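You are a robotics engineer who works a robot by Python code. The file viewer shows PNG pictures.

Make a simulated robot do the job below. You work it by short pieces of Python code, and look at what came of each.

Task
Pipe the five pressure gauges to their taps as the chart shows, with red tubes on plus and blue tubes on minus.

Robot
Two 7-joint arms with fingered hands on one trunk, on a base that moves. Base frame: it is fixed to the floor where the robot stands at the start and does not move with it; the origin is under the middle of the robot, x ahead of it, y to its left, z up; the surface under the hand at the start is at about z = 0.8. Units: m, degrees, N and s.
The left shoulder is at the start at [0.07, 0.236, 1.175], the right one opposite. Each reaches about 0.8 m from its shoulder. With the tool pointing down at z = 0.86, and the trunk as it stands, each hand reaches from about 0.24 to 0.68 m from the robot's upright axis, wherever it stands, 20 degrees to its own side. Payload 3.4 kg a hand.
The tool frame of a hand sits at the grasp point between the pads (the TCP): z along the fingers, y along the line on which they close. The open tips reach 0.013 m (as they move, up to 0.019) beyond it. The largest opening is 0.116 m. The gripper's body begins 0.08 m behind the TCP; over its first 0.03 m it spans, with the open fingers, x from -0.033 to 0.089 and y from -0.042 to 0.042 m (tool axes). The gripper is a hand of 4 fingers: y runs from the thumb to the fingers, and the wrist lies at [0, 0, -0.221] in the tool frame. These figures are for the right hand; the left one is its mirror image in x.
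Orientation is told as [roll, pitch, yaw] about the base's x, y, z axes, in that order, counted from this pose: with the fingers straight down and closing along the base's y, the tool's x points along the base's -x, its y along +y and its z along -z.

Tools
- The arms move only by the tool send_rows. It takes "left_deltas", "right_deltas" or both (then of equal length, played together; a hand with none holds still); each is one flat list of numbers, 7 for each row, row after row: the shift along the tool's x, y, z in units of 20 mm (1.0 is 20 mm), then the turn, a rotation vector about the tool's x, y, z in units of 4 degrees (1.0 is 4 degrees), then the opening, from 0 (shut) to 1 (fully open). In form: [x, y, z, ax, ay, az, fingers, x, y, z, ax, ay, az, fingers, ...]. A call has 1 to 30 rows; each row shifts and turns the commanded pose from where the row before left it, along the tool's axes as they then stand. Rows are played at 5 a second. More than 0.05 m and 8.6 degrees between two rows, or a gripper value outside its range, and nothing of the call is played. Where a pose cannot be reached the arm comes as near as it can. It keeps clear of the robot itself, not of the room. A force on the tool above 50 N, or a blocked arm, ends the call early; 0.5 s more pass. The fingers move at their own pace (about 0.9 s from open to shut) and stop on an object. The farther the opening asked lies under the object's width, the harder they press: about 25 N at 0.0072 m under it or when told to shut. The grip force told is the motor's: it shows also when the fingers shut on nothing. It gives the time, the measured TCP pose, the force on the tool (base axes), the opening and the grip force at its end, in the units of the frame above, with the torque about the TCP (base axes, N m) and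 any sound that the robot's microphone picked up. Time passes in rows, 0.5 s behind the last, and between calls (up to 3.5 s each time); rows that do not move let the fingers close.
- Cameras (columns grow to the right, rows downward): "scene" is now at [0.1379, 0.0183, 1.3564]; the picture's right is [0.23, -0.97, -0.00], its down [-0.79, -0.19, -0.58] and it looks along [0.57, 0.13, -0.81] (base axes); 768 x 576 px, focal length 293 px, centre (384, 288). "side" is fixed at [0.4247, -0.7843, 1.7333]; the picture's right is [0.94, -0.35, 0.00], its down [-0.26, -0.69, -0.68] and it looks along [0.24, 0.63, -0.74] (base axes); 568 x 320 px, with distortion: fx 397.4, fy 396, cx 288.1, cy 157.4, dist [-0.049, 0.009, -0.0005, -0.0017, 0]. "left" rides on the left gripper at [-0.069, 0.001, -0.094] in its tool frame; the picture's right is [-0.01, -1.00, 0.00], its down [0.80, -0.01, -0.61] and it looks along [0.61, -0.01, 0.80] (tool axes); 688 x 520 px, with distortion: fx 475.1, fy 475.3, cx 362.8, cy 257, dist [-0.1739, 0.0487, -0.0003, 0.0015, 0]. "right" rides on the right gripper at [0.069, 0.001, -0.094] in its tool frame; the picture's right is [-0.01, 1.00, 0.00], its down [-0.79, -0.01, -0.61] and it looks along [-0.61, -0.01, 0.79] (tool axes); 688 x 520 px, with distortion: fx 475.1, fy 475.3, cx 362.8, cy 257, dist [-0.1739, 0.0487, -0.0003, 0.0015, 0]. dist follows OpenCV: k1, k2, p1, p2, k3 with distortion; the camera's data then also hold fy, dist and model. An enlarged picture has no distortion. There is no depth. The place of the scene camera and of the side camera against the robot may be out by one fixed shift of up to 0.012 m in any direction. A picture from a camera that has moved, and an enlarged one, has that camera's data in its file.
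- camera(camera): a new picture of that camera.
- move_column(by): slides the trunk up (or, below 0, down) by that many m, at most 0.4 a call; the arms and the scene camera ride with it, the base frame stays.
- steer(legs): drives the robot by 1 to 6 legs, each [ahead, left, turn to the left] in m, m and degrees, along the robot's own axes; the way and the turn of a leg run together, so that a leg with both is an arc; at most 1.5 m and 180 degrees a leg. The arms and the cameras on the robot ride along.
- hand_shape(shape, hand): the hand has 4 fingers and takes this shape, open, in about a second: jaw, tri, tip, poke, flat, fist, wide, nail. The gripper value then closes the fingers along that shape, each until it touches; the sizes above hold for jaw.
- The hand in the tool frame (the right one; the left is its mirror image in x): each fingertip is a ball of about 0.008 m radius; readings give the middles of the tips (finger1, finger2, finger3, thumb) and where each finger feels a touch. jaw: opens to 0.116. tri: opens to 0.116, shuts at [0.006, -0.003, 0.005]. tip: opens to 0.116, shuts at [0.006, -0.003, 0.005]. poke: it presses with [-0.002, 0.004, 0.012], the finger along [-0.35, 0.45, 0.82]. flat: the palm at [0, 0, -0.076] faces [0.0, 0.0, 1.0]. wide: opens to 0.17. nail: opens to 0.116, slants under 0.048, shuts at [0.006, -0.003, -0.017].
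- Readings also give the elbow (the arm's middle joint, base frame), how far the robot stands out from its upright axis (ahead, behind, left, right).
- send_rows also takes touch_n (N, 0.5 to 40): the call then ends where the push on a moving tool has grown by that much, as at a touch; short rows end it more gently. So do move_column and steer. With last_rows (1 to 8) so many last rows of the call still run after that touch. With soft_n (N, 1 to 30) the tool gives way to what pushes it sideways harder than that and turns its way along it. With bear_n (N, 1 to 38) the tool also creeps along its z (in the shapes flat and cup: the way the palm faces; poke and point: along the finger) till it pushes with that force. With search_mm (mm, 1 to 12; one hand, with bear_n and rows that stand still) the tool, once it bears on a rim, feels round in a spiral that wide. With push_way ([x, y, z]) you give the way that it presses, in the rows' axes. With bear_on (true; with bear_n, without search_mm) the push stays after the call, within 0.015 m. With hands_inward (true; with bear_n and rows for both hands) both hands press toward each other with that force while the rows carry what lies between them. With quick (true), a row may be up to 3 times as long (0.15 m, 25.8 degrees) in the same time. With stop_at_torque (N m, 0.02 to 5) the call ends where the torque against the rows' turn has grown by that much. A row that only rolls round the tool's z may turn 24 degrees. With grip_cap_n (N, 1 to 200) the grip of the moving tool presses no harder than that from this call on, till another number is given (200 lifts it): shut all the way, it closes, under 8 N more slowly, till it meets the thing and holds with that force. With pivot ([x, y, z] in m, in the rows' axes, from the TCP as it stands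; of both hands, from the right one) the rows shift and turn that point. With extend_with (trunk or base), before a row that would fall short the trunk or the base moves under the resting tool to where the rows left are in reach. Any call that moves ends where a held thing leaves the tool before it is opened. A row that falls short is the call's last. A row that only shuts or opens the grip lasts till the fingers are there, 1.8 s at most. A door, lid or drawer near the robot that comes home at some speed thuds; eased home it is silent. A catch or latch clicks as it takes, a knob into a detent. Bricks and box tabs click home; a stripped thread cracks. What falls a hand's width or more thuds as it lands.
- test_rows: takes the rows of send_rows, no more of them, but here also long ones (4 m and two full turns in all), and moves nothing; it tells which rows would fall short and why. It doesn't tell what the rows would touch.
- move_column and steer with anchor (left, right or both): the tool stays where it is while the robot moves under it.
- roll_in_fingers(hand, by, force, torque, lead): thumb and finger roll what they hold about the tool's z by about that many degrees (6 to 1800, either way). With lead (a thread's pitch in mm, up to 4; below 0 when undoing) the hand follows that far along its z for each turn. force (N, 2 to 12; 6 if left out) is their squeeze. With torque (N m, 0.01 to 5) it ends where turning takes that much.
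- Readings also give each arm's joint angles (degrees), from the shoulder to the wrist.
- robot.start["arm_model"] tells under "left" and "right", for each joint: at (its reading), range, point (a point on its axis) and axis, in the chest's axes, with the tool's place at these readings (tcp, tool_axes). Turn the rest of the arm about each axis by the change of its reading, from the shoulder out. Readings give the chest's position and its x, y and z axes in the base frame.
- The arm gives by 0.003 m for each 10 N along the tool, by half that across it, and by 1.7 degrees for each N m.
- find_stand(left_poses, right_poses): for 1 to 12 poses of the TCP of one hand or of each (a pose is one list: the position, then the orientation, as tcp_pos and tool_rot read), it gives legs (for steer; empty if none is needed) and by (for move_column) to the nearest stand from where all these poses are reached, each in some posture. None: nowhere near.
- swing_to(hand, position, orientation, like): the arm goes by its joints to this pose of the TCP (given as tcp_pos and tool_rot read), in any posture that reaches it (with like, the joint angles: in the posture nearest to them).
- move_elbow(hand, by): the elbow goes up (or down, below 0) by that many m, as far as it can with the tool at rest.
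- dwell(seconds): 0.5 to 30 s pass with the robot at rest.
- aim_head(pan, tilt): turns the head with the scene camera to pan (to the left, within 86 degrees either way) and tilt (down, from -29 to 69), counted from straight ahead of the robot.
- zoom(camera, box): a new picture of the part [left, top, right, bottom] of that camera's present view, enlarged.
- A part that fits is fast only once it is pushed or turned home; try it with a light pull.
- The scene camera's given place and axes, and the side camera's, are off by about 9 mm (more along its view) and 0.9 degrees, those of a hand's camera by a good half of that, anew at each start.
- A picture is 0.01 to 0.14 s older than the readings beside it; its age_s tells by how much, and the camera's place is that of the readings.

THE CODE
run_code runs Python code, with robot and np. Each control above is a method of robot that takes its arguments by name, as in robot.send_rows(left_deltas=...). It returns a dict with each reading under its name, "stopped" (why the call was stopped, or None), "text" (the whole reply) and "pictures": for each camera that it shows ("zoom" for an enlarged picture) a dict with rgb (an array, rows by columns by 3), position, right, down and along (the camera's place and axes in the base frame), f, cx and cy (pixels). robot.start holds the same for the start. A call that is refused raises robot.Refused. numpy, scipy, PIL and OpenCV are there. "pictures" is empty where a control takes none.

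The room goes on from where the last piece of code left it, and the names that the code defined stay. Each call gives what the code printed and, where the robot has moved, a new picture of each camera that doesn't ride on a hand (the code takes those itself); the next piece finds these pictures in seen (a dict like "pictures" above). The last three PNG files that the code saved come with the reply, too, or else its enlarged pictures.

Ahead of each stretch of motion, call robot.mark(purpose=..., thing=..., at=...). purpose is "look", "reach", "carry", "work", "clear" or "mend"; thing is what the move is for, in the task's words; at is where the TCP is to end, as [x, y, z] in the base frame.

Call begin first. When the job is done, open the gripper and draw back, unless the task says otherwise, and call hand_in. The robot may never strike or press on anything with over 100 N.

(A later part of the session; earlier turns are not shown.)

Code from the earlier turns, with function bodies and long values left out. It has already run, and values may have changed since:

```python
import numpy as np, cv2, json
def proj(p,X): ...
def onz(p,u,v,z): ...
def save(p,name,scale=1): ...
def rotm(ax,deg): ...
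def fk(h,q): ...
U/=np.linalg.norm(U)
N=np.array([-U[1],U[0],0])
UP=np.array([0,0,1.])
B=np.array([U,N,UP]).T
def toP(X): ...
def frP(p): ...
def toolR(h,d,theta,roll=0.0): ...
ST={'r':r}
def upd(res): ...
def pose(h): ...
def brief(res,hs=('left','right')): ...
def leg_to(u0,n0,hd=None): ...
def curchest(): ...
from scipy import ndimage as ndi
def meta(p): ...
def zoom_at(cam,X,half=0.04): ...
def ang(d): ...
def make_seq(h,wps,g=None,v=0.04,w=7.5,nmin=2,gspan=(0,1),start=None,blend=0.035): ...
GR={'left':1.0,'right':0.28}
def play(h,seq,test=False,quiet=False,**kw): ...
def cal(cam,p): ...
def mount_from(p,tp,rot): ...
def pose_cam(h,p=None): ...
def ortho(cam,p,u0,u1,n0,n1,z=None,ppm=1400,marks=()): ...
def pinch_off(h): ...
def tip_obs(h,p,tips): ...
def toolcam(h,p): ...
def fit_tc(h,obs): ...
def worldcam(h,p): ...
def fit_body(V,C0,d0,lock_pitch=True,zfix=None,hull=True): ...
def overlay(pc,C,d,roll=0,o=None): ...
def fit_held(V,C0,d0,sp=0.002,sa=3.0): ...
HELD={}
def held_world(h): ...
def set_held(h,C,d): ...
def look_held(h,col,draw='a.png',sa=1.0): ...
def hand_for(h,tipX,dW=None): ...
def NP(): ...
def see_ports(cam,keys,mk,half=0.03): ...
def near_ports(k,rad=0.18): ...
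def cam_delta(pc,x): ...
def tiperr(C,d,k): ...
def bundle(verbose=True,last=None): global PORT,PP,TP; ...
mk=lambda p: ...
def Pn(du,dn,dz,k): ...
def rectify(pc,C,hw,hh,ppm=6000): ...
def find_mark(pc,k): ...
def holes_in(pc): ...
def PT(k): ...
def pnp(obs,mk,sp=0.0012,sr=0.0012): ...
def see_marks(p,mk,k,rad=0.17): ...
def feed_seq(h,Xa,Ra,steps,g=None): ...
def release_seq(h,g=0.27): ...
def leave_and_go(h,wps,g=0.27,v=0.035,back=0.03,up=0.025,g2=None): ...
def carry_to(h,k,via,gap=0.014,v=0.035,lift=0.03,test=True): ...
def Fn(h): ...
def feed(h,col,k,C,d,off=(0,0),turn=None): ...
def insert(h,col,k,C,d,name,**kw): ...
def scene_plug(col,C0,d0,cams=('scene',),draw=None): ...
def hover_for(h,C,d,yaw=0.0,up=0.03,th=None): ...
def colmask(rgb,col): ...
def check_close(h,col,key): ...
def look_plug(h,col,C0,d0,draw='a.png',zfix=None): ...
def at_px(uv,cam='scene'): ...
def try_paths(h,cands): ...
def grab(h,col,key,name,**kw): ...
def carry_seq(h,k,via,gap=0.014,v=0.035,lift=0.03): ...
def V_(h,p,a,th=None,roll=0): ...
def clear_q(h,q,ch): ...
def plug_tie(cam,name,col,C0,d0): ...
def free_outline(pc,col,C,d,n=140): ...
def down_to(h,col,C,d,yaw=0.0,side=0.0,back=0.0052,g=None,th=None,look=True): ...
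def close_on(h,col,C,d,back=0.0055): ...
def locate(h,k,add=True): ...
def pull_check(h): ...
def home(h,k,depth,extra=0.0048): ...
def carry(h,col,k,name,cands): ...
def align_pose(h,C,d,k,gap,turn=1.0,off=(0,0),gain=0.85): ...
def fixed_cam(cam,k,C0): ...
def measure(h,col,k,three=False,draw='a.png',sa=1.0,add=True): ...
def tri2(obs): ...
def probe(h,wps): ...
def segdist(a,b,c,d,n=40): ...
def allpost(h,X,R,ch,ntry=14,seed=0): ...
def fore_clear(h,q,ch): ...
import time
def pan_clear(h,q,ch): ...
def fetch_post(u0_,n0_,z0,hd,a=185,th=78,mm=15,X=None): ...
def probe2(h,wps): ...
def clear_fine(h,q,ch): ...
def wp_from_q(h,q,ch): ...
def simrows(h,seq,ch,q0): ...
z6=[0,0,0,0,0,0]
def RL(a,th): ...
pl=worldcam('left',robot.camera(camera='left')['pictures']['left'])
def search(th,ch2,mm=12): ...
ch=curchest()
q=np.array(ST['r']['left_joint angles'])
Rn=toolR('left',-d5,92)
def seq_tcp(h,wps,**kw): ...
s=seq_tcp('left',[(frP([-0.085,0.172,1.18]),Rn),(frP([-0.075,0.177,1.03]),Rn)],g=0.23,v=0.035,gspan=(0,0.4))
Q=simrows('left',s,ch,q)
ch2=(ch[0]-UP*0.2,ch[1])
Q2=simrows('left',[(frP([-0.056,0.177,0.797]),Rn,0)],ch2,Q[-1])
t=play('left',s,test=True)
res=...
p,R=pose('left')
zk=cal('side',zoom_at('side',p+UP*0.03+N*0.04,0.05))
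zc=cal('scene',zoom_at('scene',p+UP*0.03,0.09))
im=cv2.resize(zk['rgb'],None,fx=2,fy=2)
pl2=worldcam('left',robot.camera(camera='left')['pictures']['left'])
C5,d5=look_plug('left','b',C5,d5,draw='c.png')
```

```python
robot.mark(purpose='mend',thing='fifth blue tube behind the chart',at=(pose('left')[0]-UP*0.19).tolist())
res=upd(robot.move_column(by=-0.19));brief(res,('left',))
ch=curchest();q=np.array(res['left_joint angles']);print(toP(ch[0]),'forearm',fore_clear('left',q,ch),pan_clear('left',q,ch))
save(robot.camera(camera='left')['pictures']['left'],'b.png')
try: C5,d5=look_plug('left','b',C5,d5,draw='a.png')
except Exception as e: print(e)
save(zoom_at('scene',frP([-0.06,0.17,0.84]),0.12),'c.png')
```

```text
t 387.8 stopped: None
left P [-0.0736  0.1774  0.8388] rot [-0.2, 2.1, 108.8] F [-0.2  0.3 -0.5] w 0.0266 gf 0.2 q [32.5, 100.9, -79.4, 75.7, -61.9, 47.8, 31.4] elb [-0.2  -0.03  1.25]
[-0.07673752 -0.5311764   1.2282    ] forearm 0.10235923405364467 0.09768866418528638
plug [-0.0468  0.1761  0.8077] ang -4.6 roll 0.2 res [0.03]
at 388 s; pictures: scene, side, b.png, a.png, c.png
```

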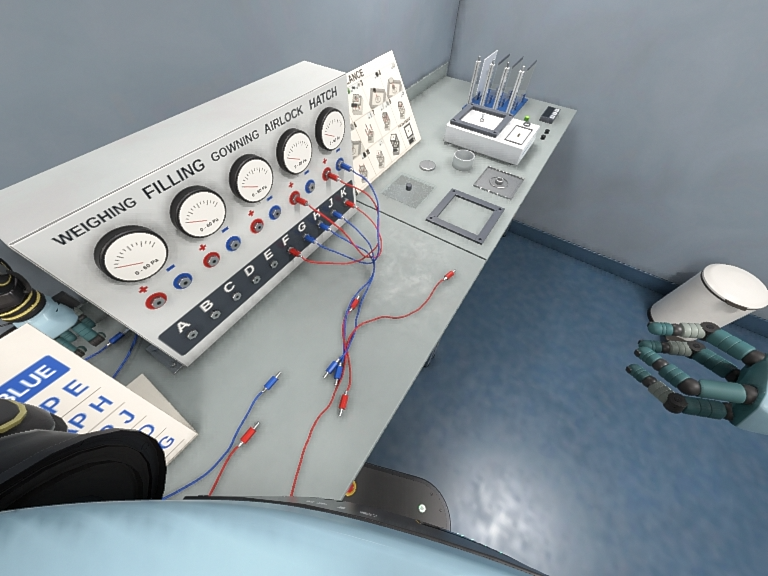

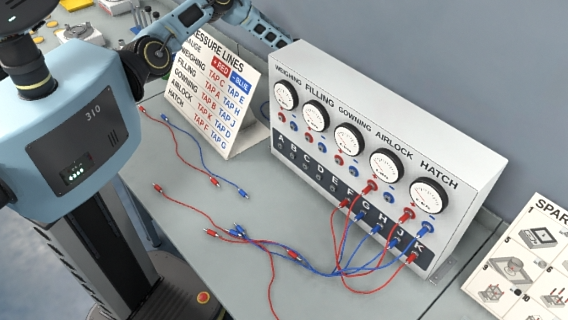

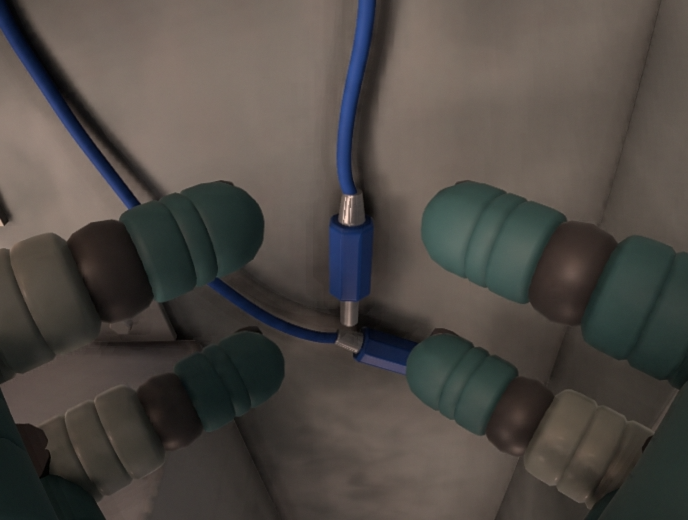

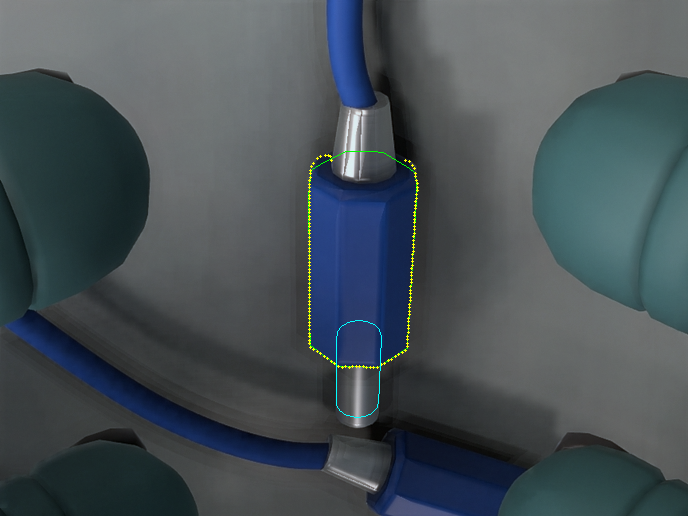

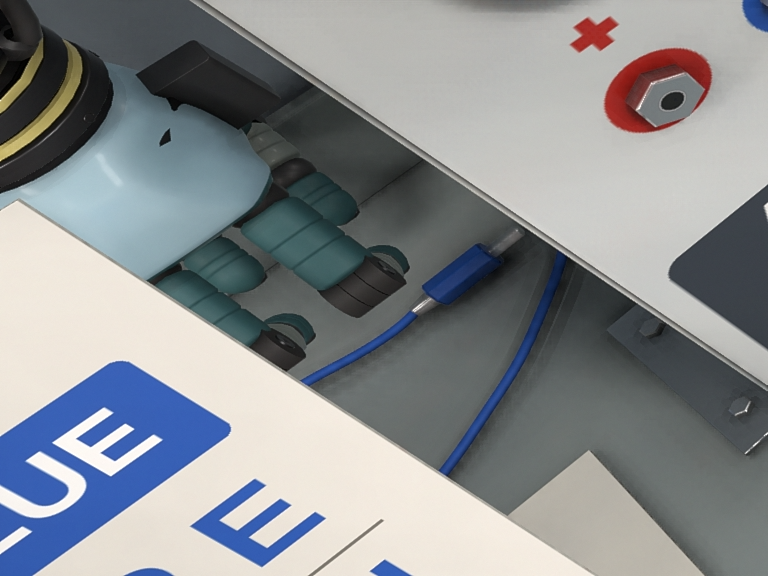

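```python
NO=np.array([0.019,0,-0.0173]);Rn=toolR('left',-d5,87)
Xt=C5-d5*0.001-N*0.004;T=lambda z:(np.r_[Xt[:2],z]-Rn@NO,Rn,0.23)
s=seq_tcp('left',[(T(0.83)[0],Rn),(T(0.816)[0],Rn)],g=0.23,v=0.011,w=3)+[T(z) for z in (0.8125,0.8105,0.809,0.8078,0.8066,0.8054,0.8042,0.803)]
robot.mark(purpose='mend',thing='fifth blue tube behind the chart',at=T(0.808)[0].tolist())
res=play('left',s,touch_n=3);p,R=pose('left');print(toP(p+R@NO),res['left_fingertips'])
save(zoom_at('left',C5,0.035),'a.png');save(zoom_at('scene',frP([-0.05,0.17,0.82]),0.06),'c.png')
```

```text
t 391.1 stopped: stopped in row 11 (left hand): the force on the tool changed by as much as was asked; the commanded pose now lies on the row's line, as far along as the tool got
left P [-0.0684  0.1723  0.7935] rot [0.4, -2.7, 106.6] F [-0.5  0.1  0.8] w 0.0263 gf 0.0 q [30.0, 91.8, -77.8, 69.4, -69.7, 48.7, 35.0] elb [-0.18 -0.03  1.21]
  > left_touch: [-, -, [0.0228, -0.0195, -0.0079], -]
  > left joints allow a turn about the tool's z of: [200.0, -130.0]
  > stopped in row 11 (left hand): the force on the tool changed by as much as was asked; the commanded pose now lies on the row's line, as far along as the tool got
   err mm [-0.8 -1.5  6.8] deg [-0.42 -0.27 -0.2 ] pinch [-0.0497  0.1707  0.7876] rows 13
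[-0.04865671  0.17074412  0.80988535] [[-0.0192, 0.0204, -0.0175], [0.0189, 0.0204, -0.0172], [0.0187, -0.0212, -0.0182], [-0.0187, -0.0219, -0.0163]]
at 391 s; pictures: scene, side, a.png, c.png
```

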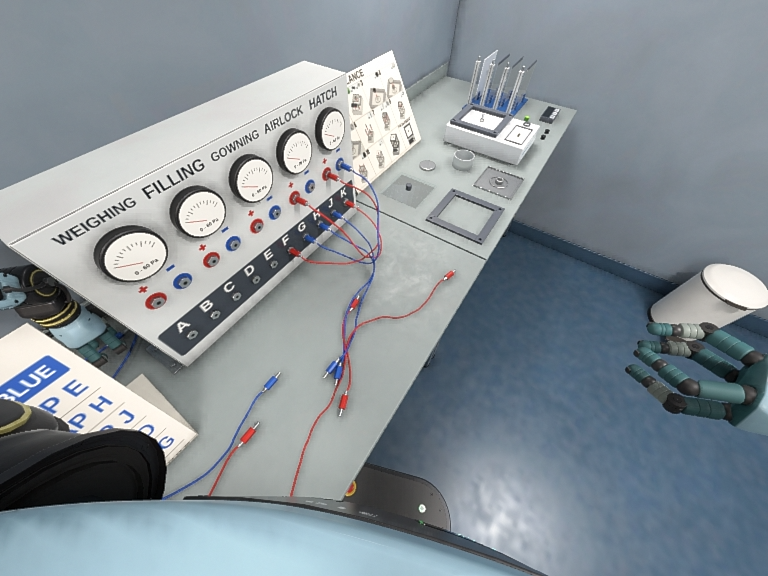

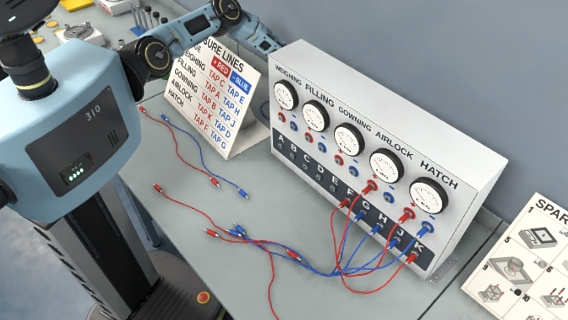

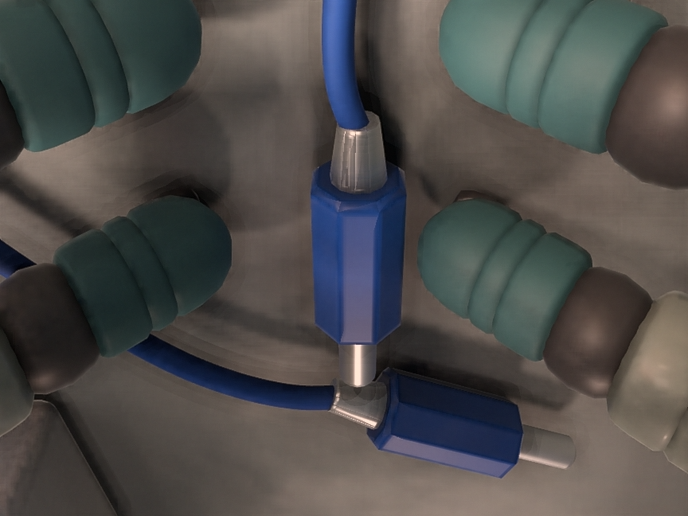

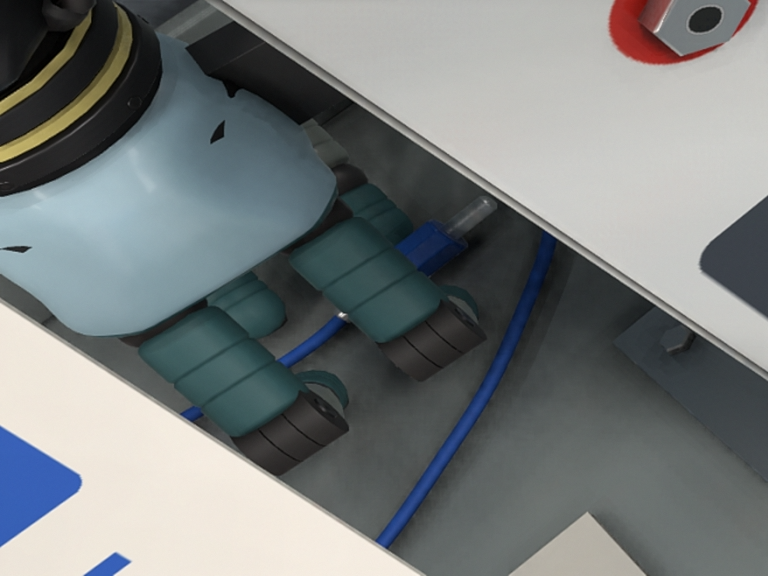

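```python
res=upd(robot.send_rows(left_deltas=z6+[0.23]+z6+[0.0]+z6+[0.0]+z6+[0.0],bear_n=3,grip_cap_n=5));GR['left']=0.0;brief(res,('left',));p,R=pose('left');print(res['left_fingertips'],toP(p+R@NO))
HELD['left']=(R.T@(C5-N*0.005-p),d5@R)
try: look_held('left','b',draw='a.png')
except Exception as e: print(e)
save(zoom_at('left',C5,0.04),'b.png');save(zoom_at('scene',frP([-0.05,0.17,0.82]),0.05),'c.png')
```

```text
t 393.1 stopped: None
left P [-0.0678  0.1725  0.793 ] rot [0.4, -2.7, 106.6] F [0.8 0.3 1.4] w 0.0017 gf 4.8 q [30.0, 91.6, -77.8, 69.1, -69.8, 48.8, 35.0] elb [-0.18 -0.02  1.21]
  > left_touch: [-, [0.0187, 0.0073, -0.0174], [0.0189, -0.0071, -0.0158], -]
  > left joints allow a turn about the tool's z of: [200.0, -130.0]
[[-0.0188, 0.0081, -0.0175], [0.019, 0.0121, -0.0179], [0.0191, -0.0119, -0.0181], [-0.0187, -0.006, -0.0173]] [-0.04804515  0.17093383  0.80938535]
held tool [ 0.0187  0.0005 -0.0164] [ 0.998  0.043 -0.053] world [-0.0485  0.1705  0.8085] ang -7.2 pitch 0.3 roll 1.7 [0.03]
at 394 s; pictures: scene, side, a.png, b.png, c.png
```

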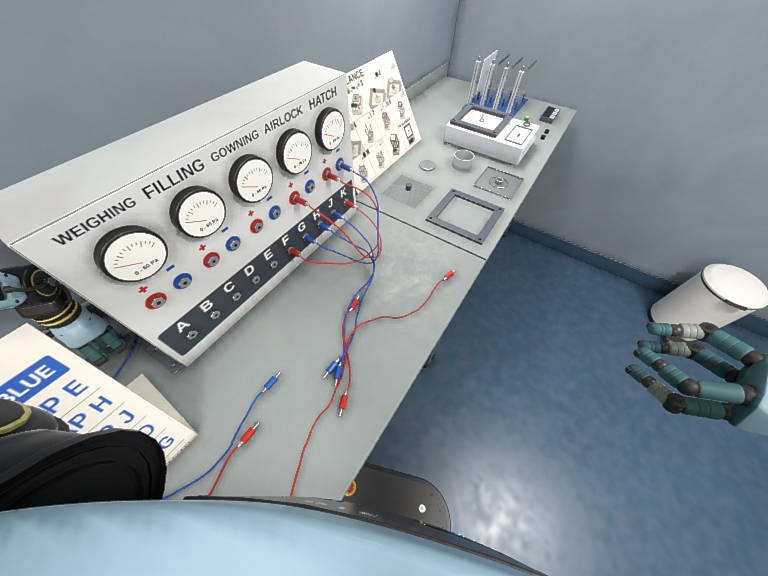

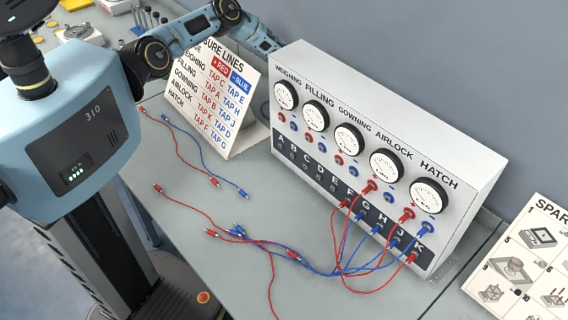

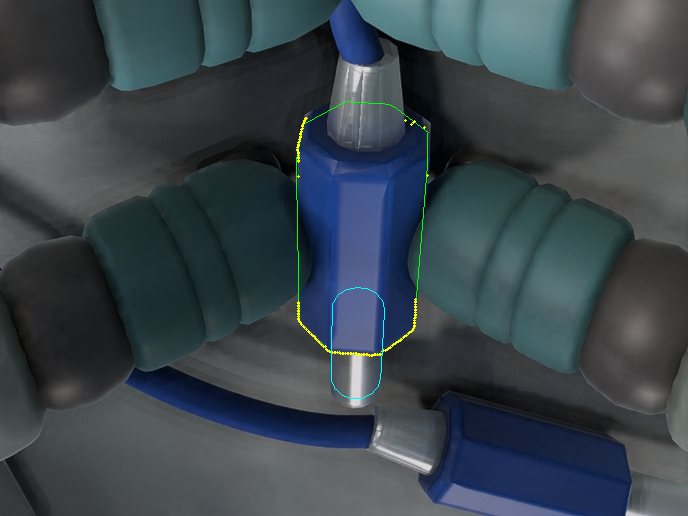

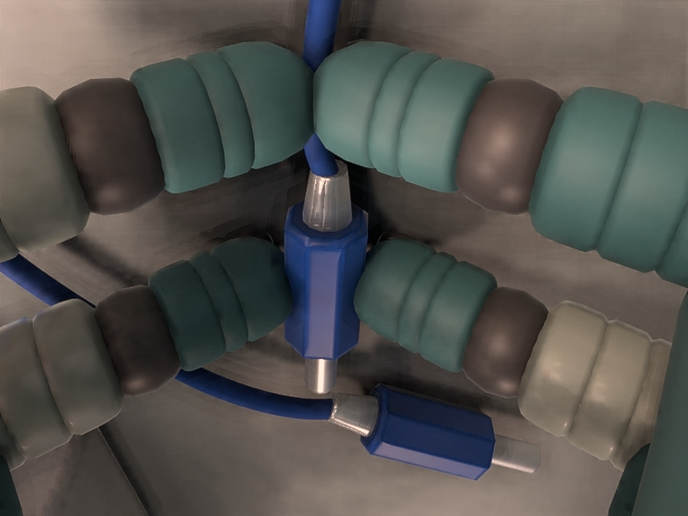

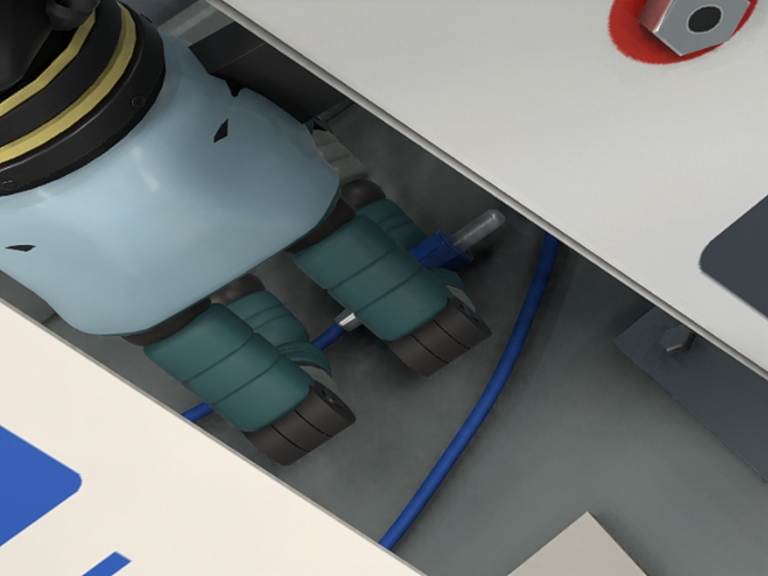

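```python
p,R=pose('left')
s=[(p+UP*0.006,R,0.0),(p+UP*0.014,R,0.0),(p+UP*0.022-U*0.001,R,0.0)]
robot.mark(purpose='carry',thing='fifth blue tube, out from behind the chart',at=(p+UP*0.05-U*0.012).tolist())
res=play('left',s);look_held('left','b',draw=None)
p,R=pose('left');s=[(p+UP*0.008-U*0.002,R,0.0),(p+UP*0.018-U*0.006,R,0.0),(p+UP*0.028-U*0.011,R,0.0)]
res=play('left',s,grip_cap_n=12);print(res['left_fingertips']);look_held('left','b',draw='a.png')
```

```text
t 395.4 stopped: None
left P [-0.069   0.1739  0.8124] rot [0.3, -2.9, 106.6] F [-0.1 -0.3  0.3] w 0.0017 gf 4.3 q [30.5, 94.8, -76.6, 72.2, -70.3, 50.5, 35.7] elb [-0.19 -0.03  1.23]
  > left_touch: [-, [0.019, 0.0064, -0.0181], [0.0181, -0.0056, -0.0163], -]
  > left joints allow a turn about the tool's z of: [200.0, -130.0]
   err mm [-0.3  1.5 -2.6] deg [ 0.12  0.19 -0.  ] pinch [-0.0504  0.1723  0.8064] rows 3
held tool [ 0.0181  0.0004 -0.0163] [ 0.997  0.046 -0.061] world [-0.0502  0.1721  0.8278] ang -7.4 pitch 0.6 roll 0.1 [0.05]
t 396.4 stopped: None
left P [-0.0797  0.1717  0.8421] rot [0.3, -2.8, 106.7] F [-0.4  0.1 -1.2] w 0.0009 gf 12.3 q [30.7, 100.6, -76.2, 77.0, -68.8, 51.6, 35.2] elb [-0.2  -0.03  1.25]
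  > left_touch: [-, [0.019, 0.0067, -0.0186], [0.0183, -0.0068, -0.0179], -]
  > left joints allow a turn about the tool's z of: [200.0, -140.0]
   err mm [ 0.3 -2.3  1.7] deg [-0.01 -0.1   0.1 ] pinch [-0.061   0.1701  0.8362] rows 3
[[-0.0186, 0.0067, -0.018], [0.019, 0.0121, -0.0179], [0.0192, -0.0115, -0.0187], [-0.0187, -0.006, -0.0173]]
held tool [ 0.0179  0.0002 -0.0167] [ 0.997  0.036 -0.068] world [-0.0611  0.17    0.8579] ang -6.7 pitch 1.1 roll 0.1 [0.04]
at 396 s; pictures: scene, side, a.png
```

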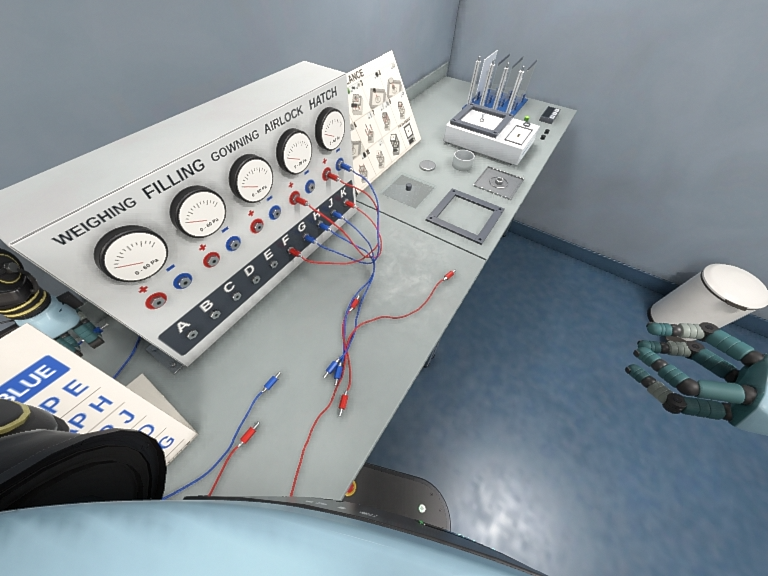

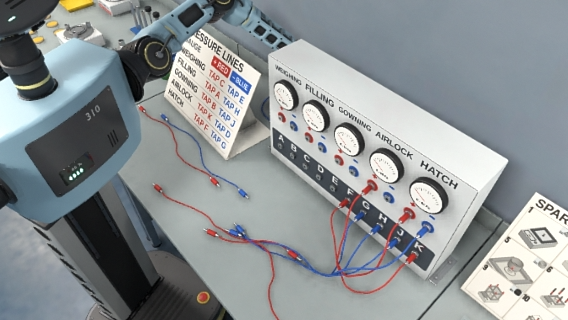

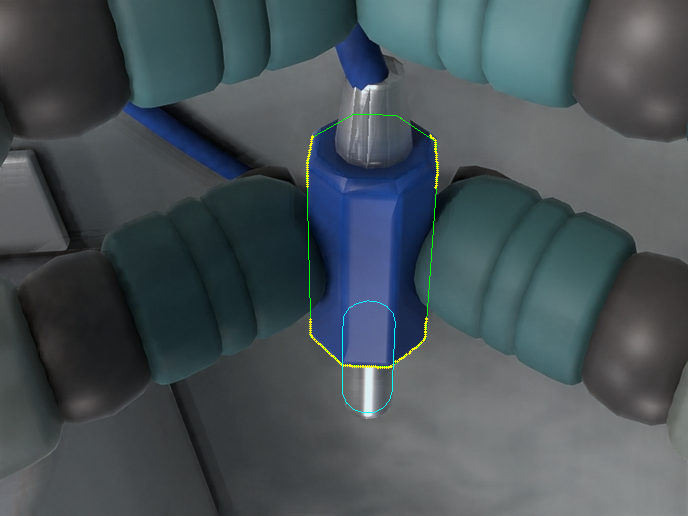

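```python
robot.mark(purpose='carry',thing='fifth blue tube, out from behind the chart',at=frP([-0.03,0.15,1.31]).tolist())
res=upd(robot.move_column(by=0.19));brief(res,('left',));look_held('left','b',draw=None);print(toP(res['chest position']))
p,R=pose('left');Rn=R
s1=seq_tcp('left',[(frP([-0.075,0.168,1.17]),Rn),(frP([-0.05,0.155,1.24]),Rn),(frP([-0.02,0.14,1.31]),Rn)],v=0.022)
s2=make_seq('left',[(frP([-0.01,-0.05,1.31])+Rn@pinch_off('left'),Rn),(frP([0.08,-0.09,1.31])+Rn@pinch_off('left'),Rn)],start=(s1[-1][0]+Rn@pinch_off('left'),Rn),v=0.025)
print(len(s1),len(s2),play('left',(s1+s2)[1::2],test=True))
t=play('left',s1,test=True)
if t.startswith('every') and abs(HELD['left'][0][2]+0.0165)<0.001:
    res=play('left',s1);time.sleep(1.5)
    save(robot.camera(camera='left')['pictures']['left'],'a.png');save(zoom_at('side',frP([-0.05,0.13,1.05]),0.26),'b.png');save(zoom_at('scene',frP([-0.05,0.13,1.0]),0.3),'c.png')
    look_held('left','b',draw=None)
```

```text
t 399.4 stopped: None
left P [-0.0798  0.173   1.0307] rot [0.3, -2.9, 106.6] F [-0.2 -0.5  0. ] w 0.0009 gf 12.6 q [30.9, 100.6, -76.2, 76.9, -68.8, 51.9, 35.2] elb [-0.2  -0.03  1.44]
  > left_touch: [-, [0.0185, 0.0056, -0.0181], [0.0175, -0.0075, -0.0179], -]
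held tool [ 0.018   0.0002 -0.0165] [ 0.997  0.033 -0.072] world [-0.061   0.1713  1.0463] ang -6.7 pitch 1.2 roll 0.3 [0.03]
[-0.07751876 -0.53097725  1.4159    ]
15 13 every row is in reach
left fingertips at the last pose, as now bent (base frame): [[0.613, -0.032, 1.33], [0.619, -0.07, 1.328], [0.642, -0.063, 1.328], [0.626, -0.029, 1.33]]
t 403.2 stopped: None
left P [-0.0179  0.1393  1.3113] rot [0.3, -2.9, 106.6] F [-0.1 -0.2 -0.9] w 0.0009 gf 12.3 q [31.8, 121.2, -39.3, 90.0, -65.6, 89.2, 45.5] elb [-0.23 -0.08  1.54]
  > left_touch: [-, [0.0192, 0.0057, -0.0178], [0.0175, -0.0071, -0.0179], -]
  > left joints allow a turn about the tool's z of: [220.0, -140.0]
   err mm [ 2.1 -0.7  1.3] deg [ 0. -0.  0.] pinch [0.0008 0.1376 1.3053] rows 15
held tool [ 0.0187  0.0002 -0.0161] [ 0.997  0.03  -0.073] world [0.0015 0.1375 1.3264] ang -6.5 pitch 1.3 roll 0.0 [0.03]
at 406 s; pictures: scene, side, a.png, b.png, c.png
```

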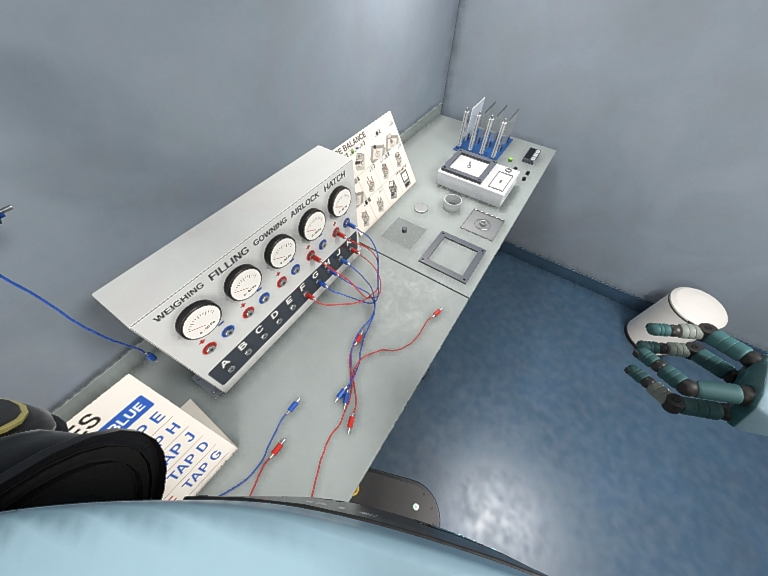

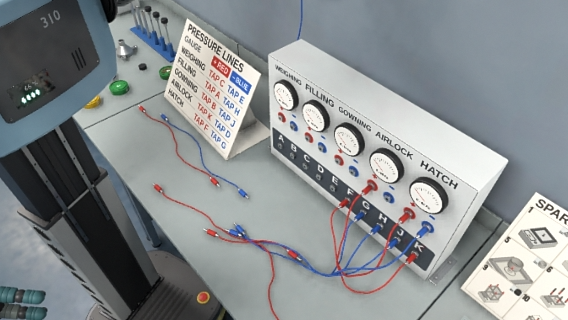

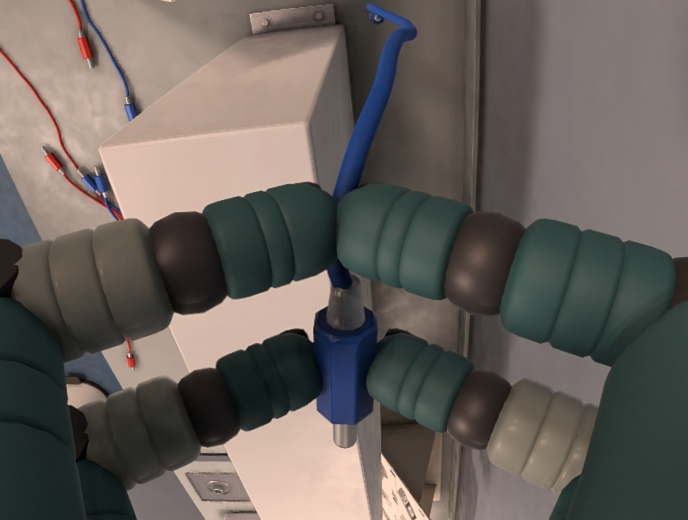

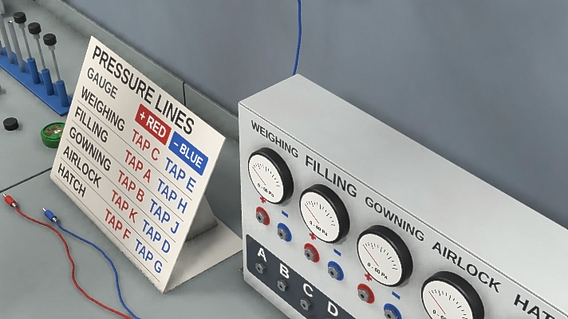

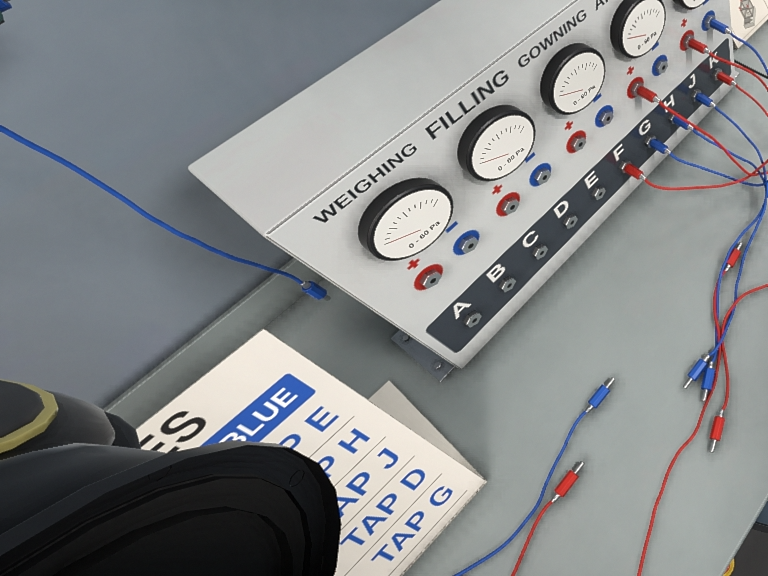

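```python
pl=worldcam('left',robot.camera(camera='left')['pictures']['left']);ps=cal('scene',robot.camera(camera='scene')['pictures']['scene']);pd=cal('side',robot.camera(camera='side')['pictures']['side'])
X,e=tri2([(pl,(376,16)),(ps,(152,356))]);print('lower plug',toP(X).round(3),e)
# line: side ray against scene picture
def blue_px(p,box):
    im=p['rgb'].astype(int);m=(im[...,2]>im[...,0]+55)&(im[...,2]>im[...,1]+35);ys,xs=np.nonzero(m);k=(xs>=box[0])&(xs<box[2])&(ys>=box[1])&(ys<box[3]);return np.c_[xs[k],ys[k]]
bs=blue_px(ps,(0,260,160,365));bd=blue_px(pd,(280,0,320,45))
for y in (3,20,36):
    uv=(bd[bd[:,1]==y,0].mean(),y);best_=min((np.linalg.norm(bs-proj(ps,onz(pd,*uv,z)),axis=1).min(),z) for z in np.arange(1.0,1.33,0.002));print(toP(onz(pd,*uv,best_[1])).round(3),round(best_[0],1))
print(toP(onz(pl,412,32,1.25)).round(3))
look_held('left','b',draw=None)
```

```text
lower plug [-0.028  0.151  0.924] [array([-1.6, -5.2]), array([ 1.4, -1.9])]
code149:8: RuntimeWarning: Mean of empty slice.
  uv=(bd[bd[:,1]==y,0].mean(),y);best_=min((np.linalg.norm(bs-proj(ps,onz(pd,*uv,z)),axis=1).min(),z) for z in np.arange(1.0,1.33,0.002));print(toP(onz(pd,*uv,best_[1])).round(3),round(best_[0],1))
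numpy/_core/_methods.py:144: RuntimeWarning: invalid value encountered in scalar divide
  ret = ret.dtype.type(ret / rcount)
[nan nan nan] nan
[nan nan nan] nan
[nan nan nan] nan
[-0.054  0.16   1.25 ]
held tool [ 0.0188  0.0002 -0.016 ] [ 0.997  0.03  -0.075] world [0.0016 0.1375 1.3263] ang -6.5 pitch 1.4 roll 0.1 [0.03]
at 408 s; pictures: 1412_zoom.png
```

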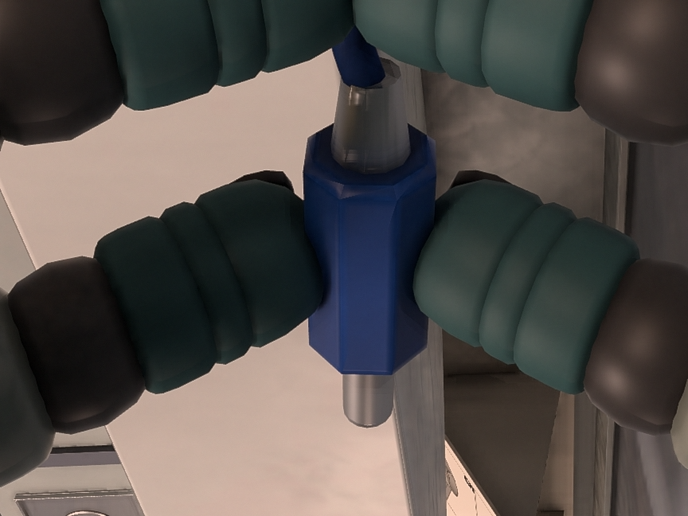

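```python
p,R=pose('left')
s2=seq_tcp('left',[(frP([-0.013,0.10,1.31]),Rn),(frP([-0.011,-0.07,1.31]),Rn),(frP([0.085,-0.095,1.31]),Rn)],v=0.02)
t=play('left',s2,test=True);print(len(s2),t)
if t.startswith('every'):
    robot.mark(purpose='carry',thing='fifth blue tube, out from behind the chart',at=s2[-1][0].tolist())
    res=play('left',s2);time.sleep(0.5);look_held('left','b',draw='a.png')
```

```text
17 every row is in reach
left fingertips at the last pose, as now bent (base frame): [[0.61, -0.036, 1.328], [0.616, -0.074, 1.326], [0.639, -0.067, 1.326], [0.623, -0.033, 1.328]]
t 411.4 stopped: None
left P [ 0.0829 -0.095   1.3082] rot [0.3, -2.9, 106.6] F [ 0.  -0.4  0. ] w 0.0009 gf 12.3 q [27.6, 116.4, -13.0, 131.3, -60.9, 89.7, 95.7] elb [-0.21 -0.06  1.54]
  > left_touch: [-, [0.0188, 0.0053, -0.0189], [0.0177, -0.0071, -0.0176], -]
  > left joints allow a turn about the tool's z of: [270.0, -90.0]
   err mm [-2.1  0.  -1.8] deg [ 0.  0. -0.] pinch [ 0.1016 -0.0966  1.3022] rows 17
held tool [ 0.0188  0.0003 -0.016 ] [ 0.997  0.026 -0.077] world [ 0.1025 -0.0968  1.3232] ang -6.3 pitch 1.5 roll -0.4 [0.03]
at 412 s; pictures: scene, side, a.png
```

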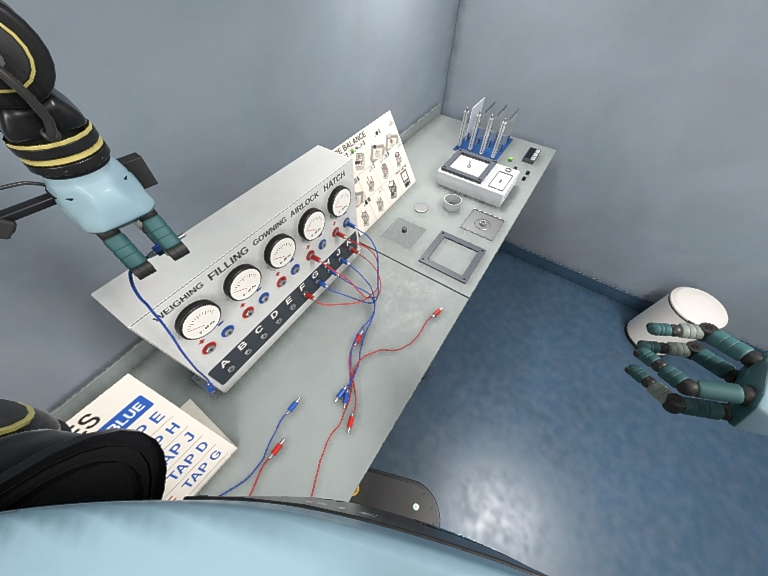

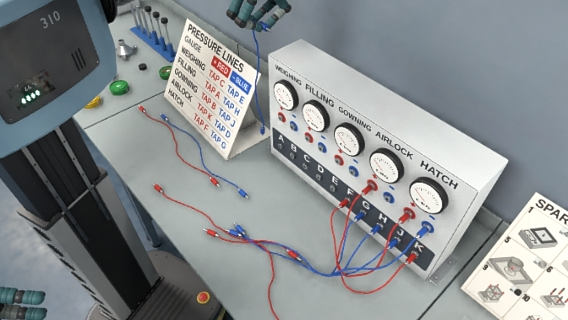

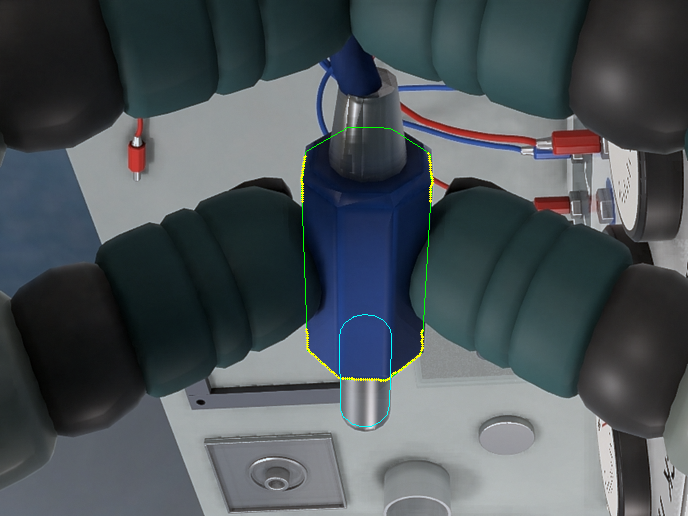

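```python
X,e=tri2([(cal('side',meta(seen['side'])),(262,130)),(cal('scene',meta(seen['scene'])),(211,389))]);print('lower plug',toP(X).round(3),e)
leg=leg_to(0.268,-0.61);print(leg)
robot.mark(purpose='carry',thing='fifth blue tube to the free table',at=frP([-0.085,-0.30,1.31]).tolist())
res=upd(robot.steer(legs=[leg]));brief(res);print(res['robot x, y, heading'],toP(res['chest position']))
look_held('left','b',draw='a.png')
```

```text
lower plug [-0.003 -0.032  0.92 ] [array([ 0.4, -0.5]), array([0.7, 0.6])]
[0.14060595898522538, -0.3514322698841612, 69.12554645748945]
t 415.6 stopped: None
left P [-0.0827 -0.3062  1.3089] rot [0.4, -2.8, 175.9] F [-0.3  1.9 -0.5] w 0.0011 gf 11.9 q [27.9, 116.5, -13.4, 131.4, -60.9, 89.5, 95.5] elb [-0.21 -0.57  1.53]
right P [ 0.5532 -0.2473  1.2469] rot [-0.4, 69.9, -99.3] F [ 0.6 -0.3  0.7] w 0.0303 gf 0.1 q [-25.4, 28.8, 42.9, 127.0, 107.5, -84.3, 32.2] elb [ 0.66 -0.62  1.2 ]
  > left_touch: [-, [0.0187, 0.0056, -0.0187], [0.018, -0.0079, -0.0183], -]
  > cut short: leg 1
[0.2093, -0.4199, 21.1] [ 0.27096189 -0.60982321  1.4184    ]
held tool [ 0.0186  0.0002 -0.0162] [ 0.996  0.025 -0.083] world [-0.0743 -0.2887  1.3242] ang 63.1 pitch 1.9 roll -0.5 [0.03]
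at 416 s; pictures: scene, side, a.png
```

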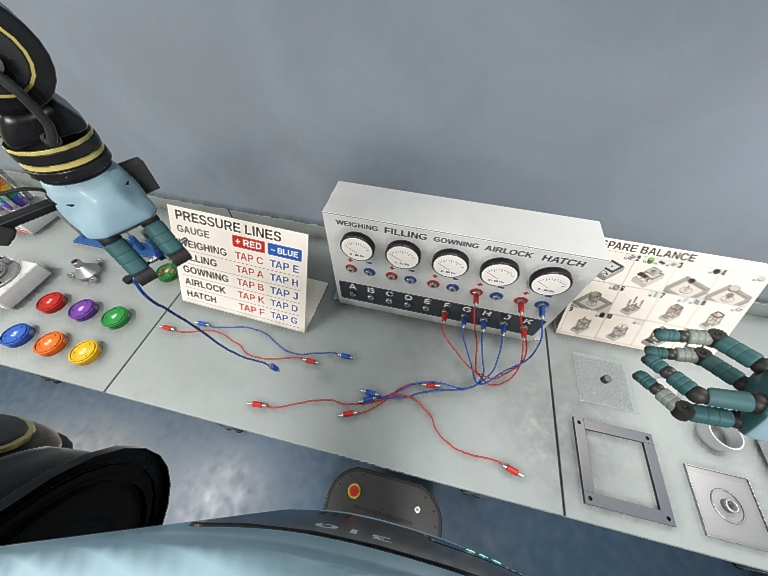

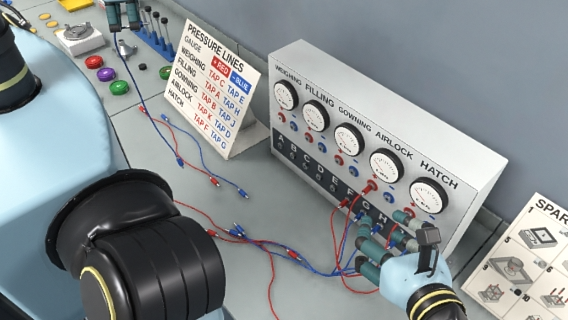

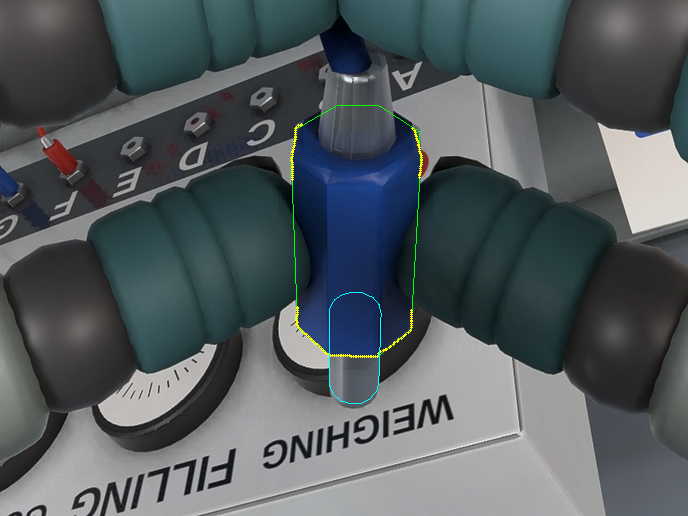

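```python
print(res['text'][-700:]);print(res['stopped'])
def hang_pos(guess):
    obs=[]
    for cam in ('scene','side'):
        z=cal(cam,zoom_at(cam,guess,0.08));im=z['rgb'].astype(int);m=(im[...,2]>im[...,0]+35)&(im[...,2]>im[...,1]+22)
        dt=ndi.distance_transform_edt(m);y,x=np.unravel_index(np.argmax(ndi.gaussian_filter(dt,2)),dt.shape);obs.append((z,(x,y)));save(z,cam[:2]+'.png')
    X,e=tri2(obs);print('lower plug',toP(X).round(3),e);return X
for i in range(3): X=hang_pos(frP([-0.09,-0.32,0.92]));time.sleep(0.7)
```

```text
0.4, 69.9, -99.3]
right_contact_force: [-0.1, -0.7, 0.7]
right_wrist_torque: [0.0, -0.01, 0.0]
right_grip_width: 0.0303
right_finger_force: 0.1
right_shape: jaw
right_fingertips: [[0.0191, 0.0224, 0.0049], [-0.0191, 0.0225, 0.0046], [-0.0193, -0.0229, 0.0055], [0.0183, -0.0232, 0.0052]]
right_joint angles: [-25.4, 28.8, 42.9, 127.0, 107.5, -84.3, 32.2]
right_elbow: [0.3419, -0.7775, 1.1996]
trunk travel left (down, up): [-0.925, 0.015]
robot x, y, heading: [0.2093, -0.4199, 21.1]
stands out: [0.404, 0.263, 0.561, 0.519]
chest position: [0.2121, -0.4147, 1.4184]
chest axes: [[0.9309, 0.3651, -0.0004], [-0.3651, 0.9309, -0.0009], [0.0, 0.001, 1.0]]
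head pan, tilt: [13.2, 54.4]
cut short: leg 1
None
lower plug [-0.096 -0.338  0.907] [array([-0.5,  0.9]), array([ 0.5, -0.3])]
lower plug [-0.097 -0.341  0.909] [array([ 0.5, -0.8]), array([-0.5,  0.2])]
lower plug [-0.099 -0.343  0.908] [array([ 1.1, -1.7]), array([-1.1,  0.5])]
at 423 s; pictures: sc.png, si.png
```

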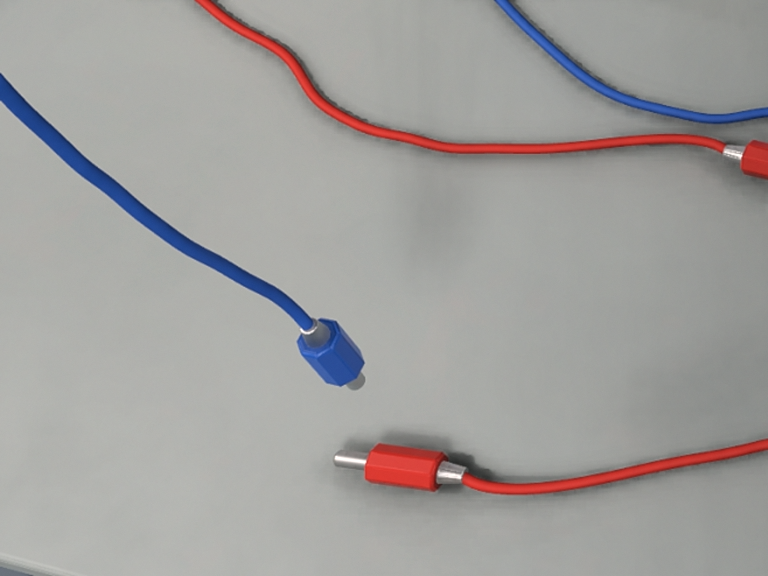

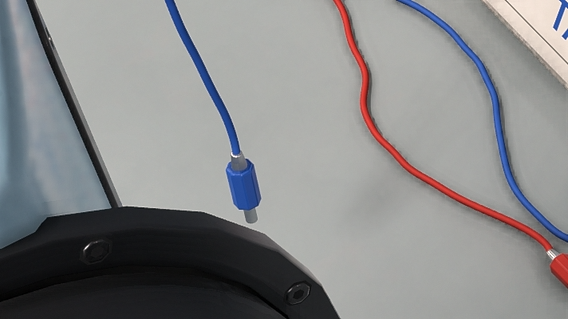

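```python
Ct,dt=HELD['left'];p,R=pose('left');a0=ang(R@dt)
def HP(pos,a):
    Ra=rotm(UP,a-a0)@R;return (frP(pos)-Ra@Ct,Ra)
print(ang(HP([0,0,0],12)[1]@dt))
Wa=[HP([-0.118,-0.276,1.275],14),HP([-0.112,-0.274,1.243],12),HP([0.05,-0.255,1.075],14),HP([0.16,-0.218,0.957],22)]
Wb=[HP([0.278,-0.150,0.822],24)]
sa=seq_tcp('left',Wa,v=0.022,w=6);print(len(sa));print(play('left',sa,test=True))
ch=curchest();Q=simrows('left',sa,ch,ST['r']['left_joint angles'])
for qq in Q[::4]+[Q[-1]]: print(qq.round(0),toP(ch[0]+ch[1]@fk('left',qq)[2][3]).round(2))
```

```text
11.999999999999998
29
every row is in reach
left fingertips at the last pose, as now bent (base frame): [[0.505, -0.148, 0.961], [0.528, -0.178, 0.959], [0.545, -0.161, 0.959], [0.514, -0.138, 0.961]]
[ 27. 115. -13. 131. -62.  90.  92.] [-0.22 -0.57  1.53]
[ 30. 112. -21. 128. -69.  89.  65.] [-0.22 -0.57  1.51]
[ 30. 110. -28. 126. -76.  86.  41.] [-0.23 -0.56  1.5 ]
[ 21.  97. -26. 130. -90.  85.  52.] [-0.24 -0.53  1.44]
[  19.   73.  -31.  131. -110.   96.   62.] [-0.22 -0.49  1.34]
[  21.   56.  -43.  125. -126.   98.   67.] [-0.18 -0.46  1.27]
[  23.   41.  -51.  112. -137.   96.   72.] [-0.13 -0.44  1.22]
[  25.   28.  -57.   96. -144.   91.   75.] [-0.08 -0.42  1.2 ]
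[  25.   28.  -57.   96. -144.   91.   75.] [-0.08 -0.42  1.2 ]
at 426 s; pictures: scene, side
```

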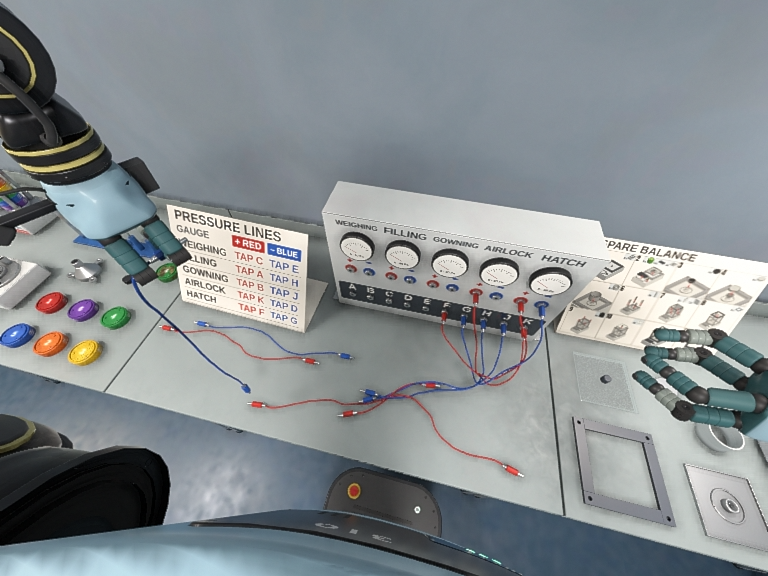

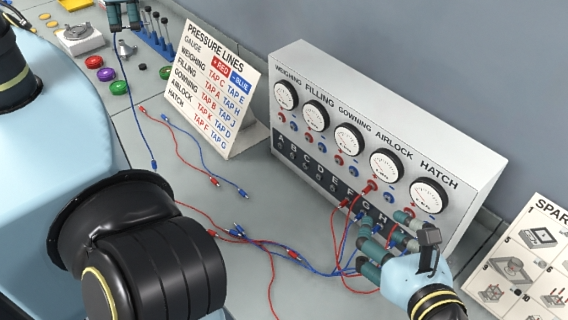

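```python
robot.mark(purpose='carry',thing='fifth blue tube to the free table',at=Wb[0][0].tolist())
s0=seq_tcp('left',[HP([-0.116,-0.276,1.262],14)],v=0.012,w=5);res=play('left',s0);time.sleep(2.5)
X=hang_pos(frP([-0.17,-0.285,0.85]))
if abs(toP(X)[1]+0.287)<0.022:
    sa=seq_tcp('left',Wa[1:],v=0.022,w=6);res=play('left',sa);look_held('left','b',draw=None)
ps=robot.camera(camera='scene')['pictures']['scene'];save(ortho('scene',ps,-0.55,0.65,-0.45,0.0,ppm=1000),'b.png')
```

```text
t 429.0 stopped: None
left P [-0.1344 -0.2817  1.2467] rot [0.3, -3.0, 126.8] F [-0.1  0.2 -0.2] w 0.0011 gf 11.5 q [30.9, 111.3, -29.7, 126.9, -75.7, 83.8, 40.5] elb [-0.23 -0.57  1.5 ]
  > left_touch: [-, [0.0194, 0.007, -0.0183], [0.0182, -0.0057, -0.0181], -]
  > left joints allow a turn about the tool's z of: [210.0, -150.0]
   err mm [ 0.3 -0.6 -0. ] deg [ 0.04  0.22 -0.04] pinch [-0.1163 -0.2767  1.2407] rows 11
lower plug [-0.163 -0.294  0.849] [array([ 2.2, -3.7]), array([-2.6,  1.4])]
t 437.7 stopped: None
left P [ 0.1449 -0.2254  0.9424] rot [0.7, -2.8, 134.7] F [ 0.4  1.  -0.1] w 0.0011 gf 12.1 q [25.7, 29.0, -57.6, 97.1, -143.1, 90.6, 75.9] elb [-0.08 -0.42  1.2 ]
  > left_touch: [-, [0.0187, 0.006, -0.0182], [0.0177, -0.006, -0.0173], -]
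  > left joints allow a turn about the tool's z of: [270.0, -110.0]
   err mm [2.6 0.2 0.7] deg [-0.28 -0.12 -0.12] pinch [ 0.1621 -0.2181  0.9365] rows 21
held tool [ 0.0183  0.0003 -0.0162] [ 0.996  0.027 -0.084] world [ 0.1624 -0.218   0.9577] ang 21.8 pitch 2.0 roll -1.2 [0.04]
at 438 s; pictures: scene, side, sc.png, si.png, b.png
```

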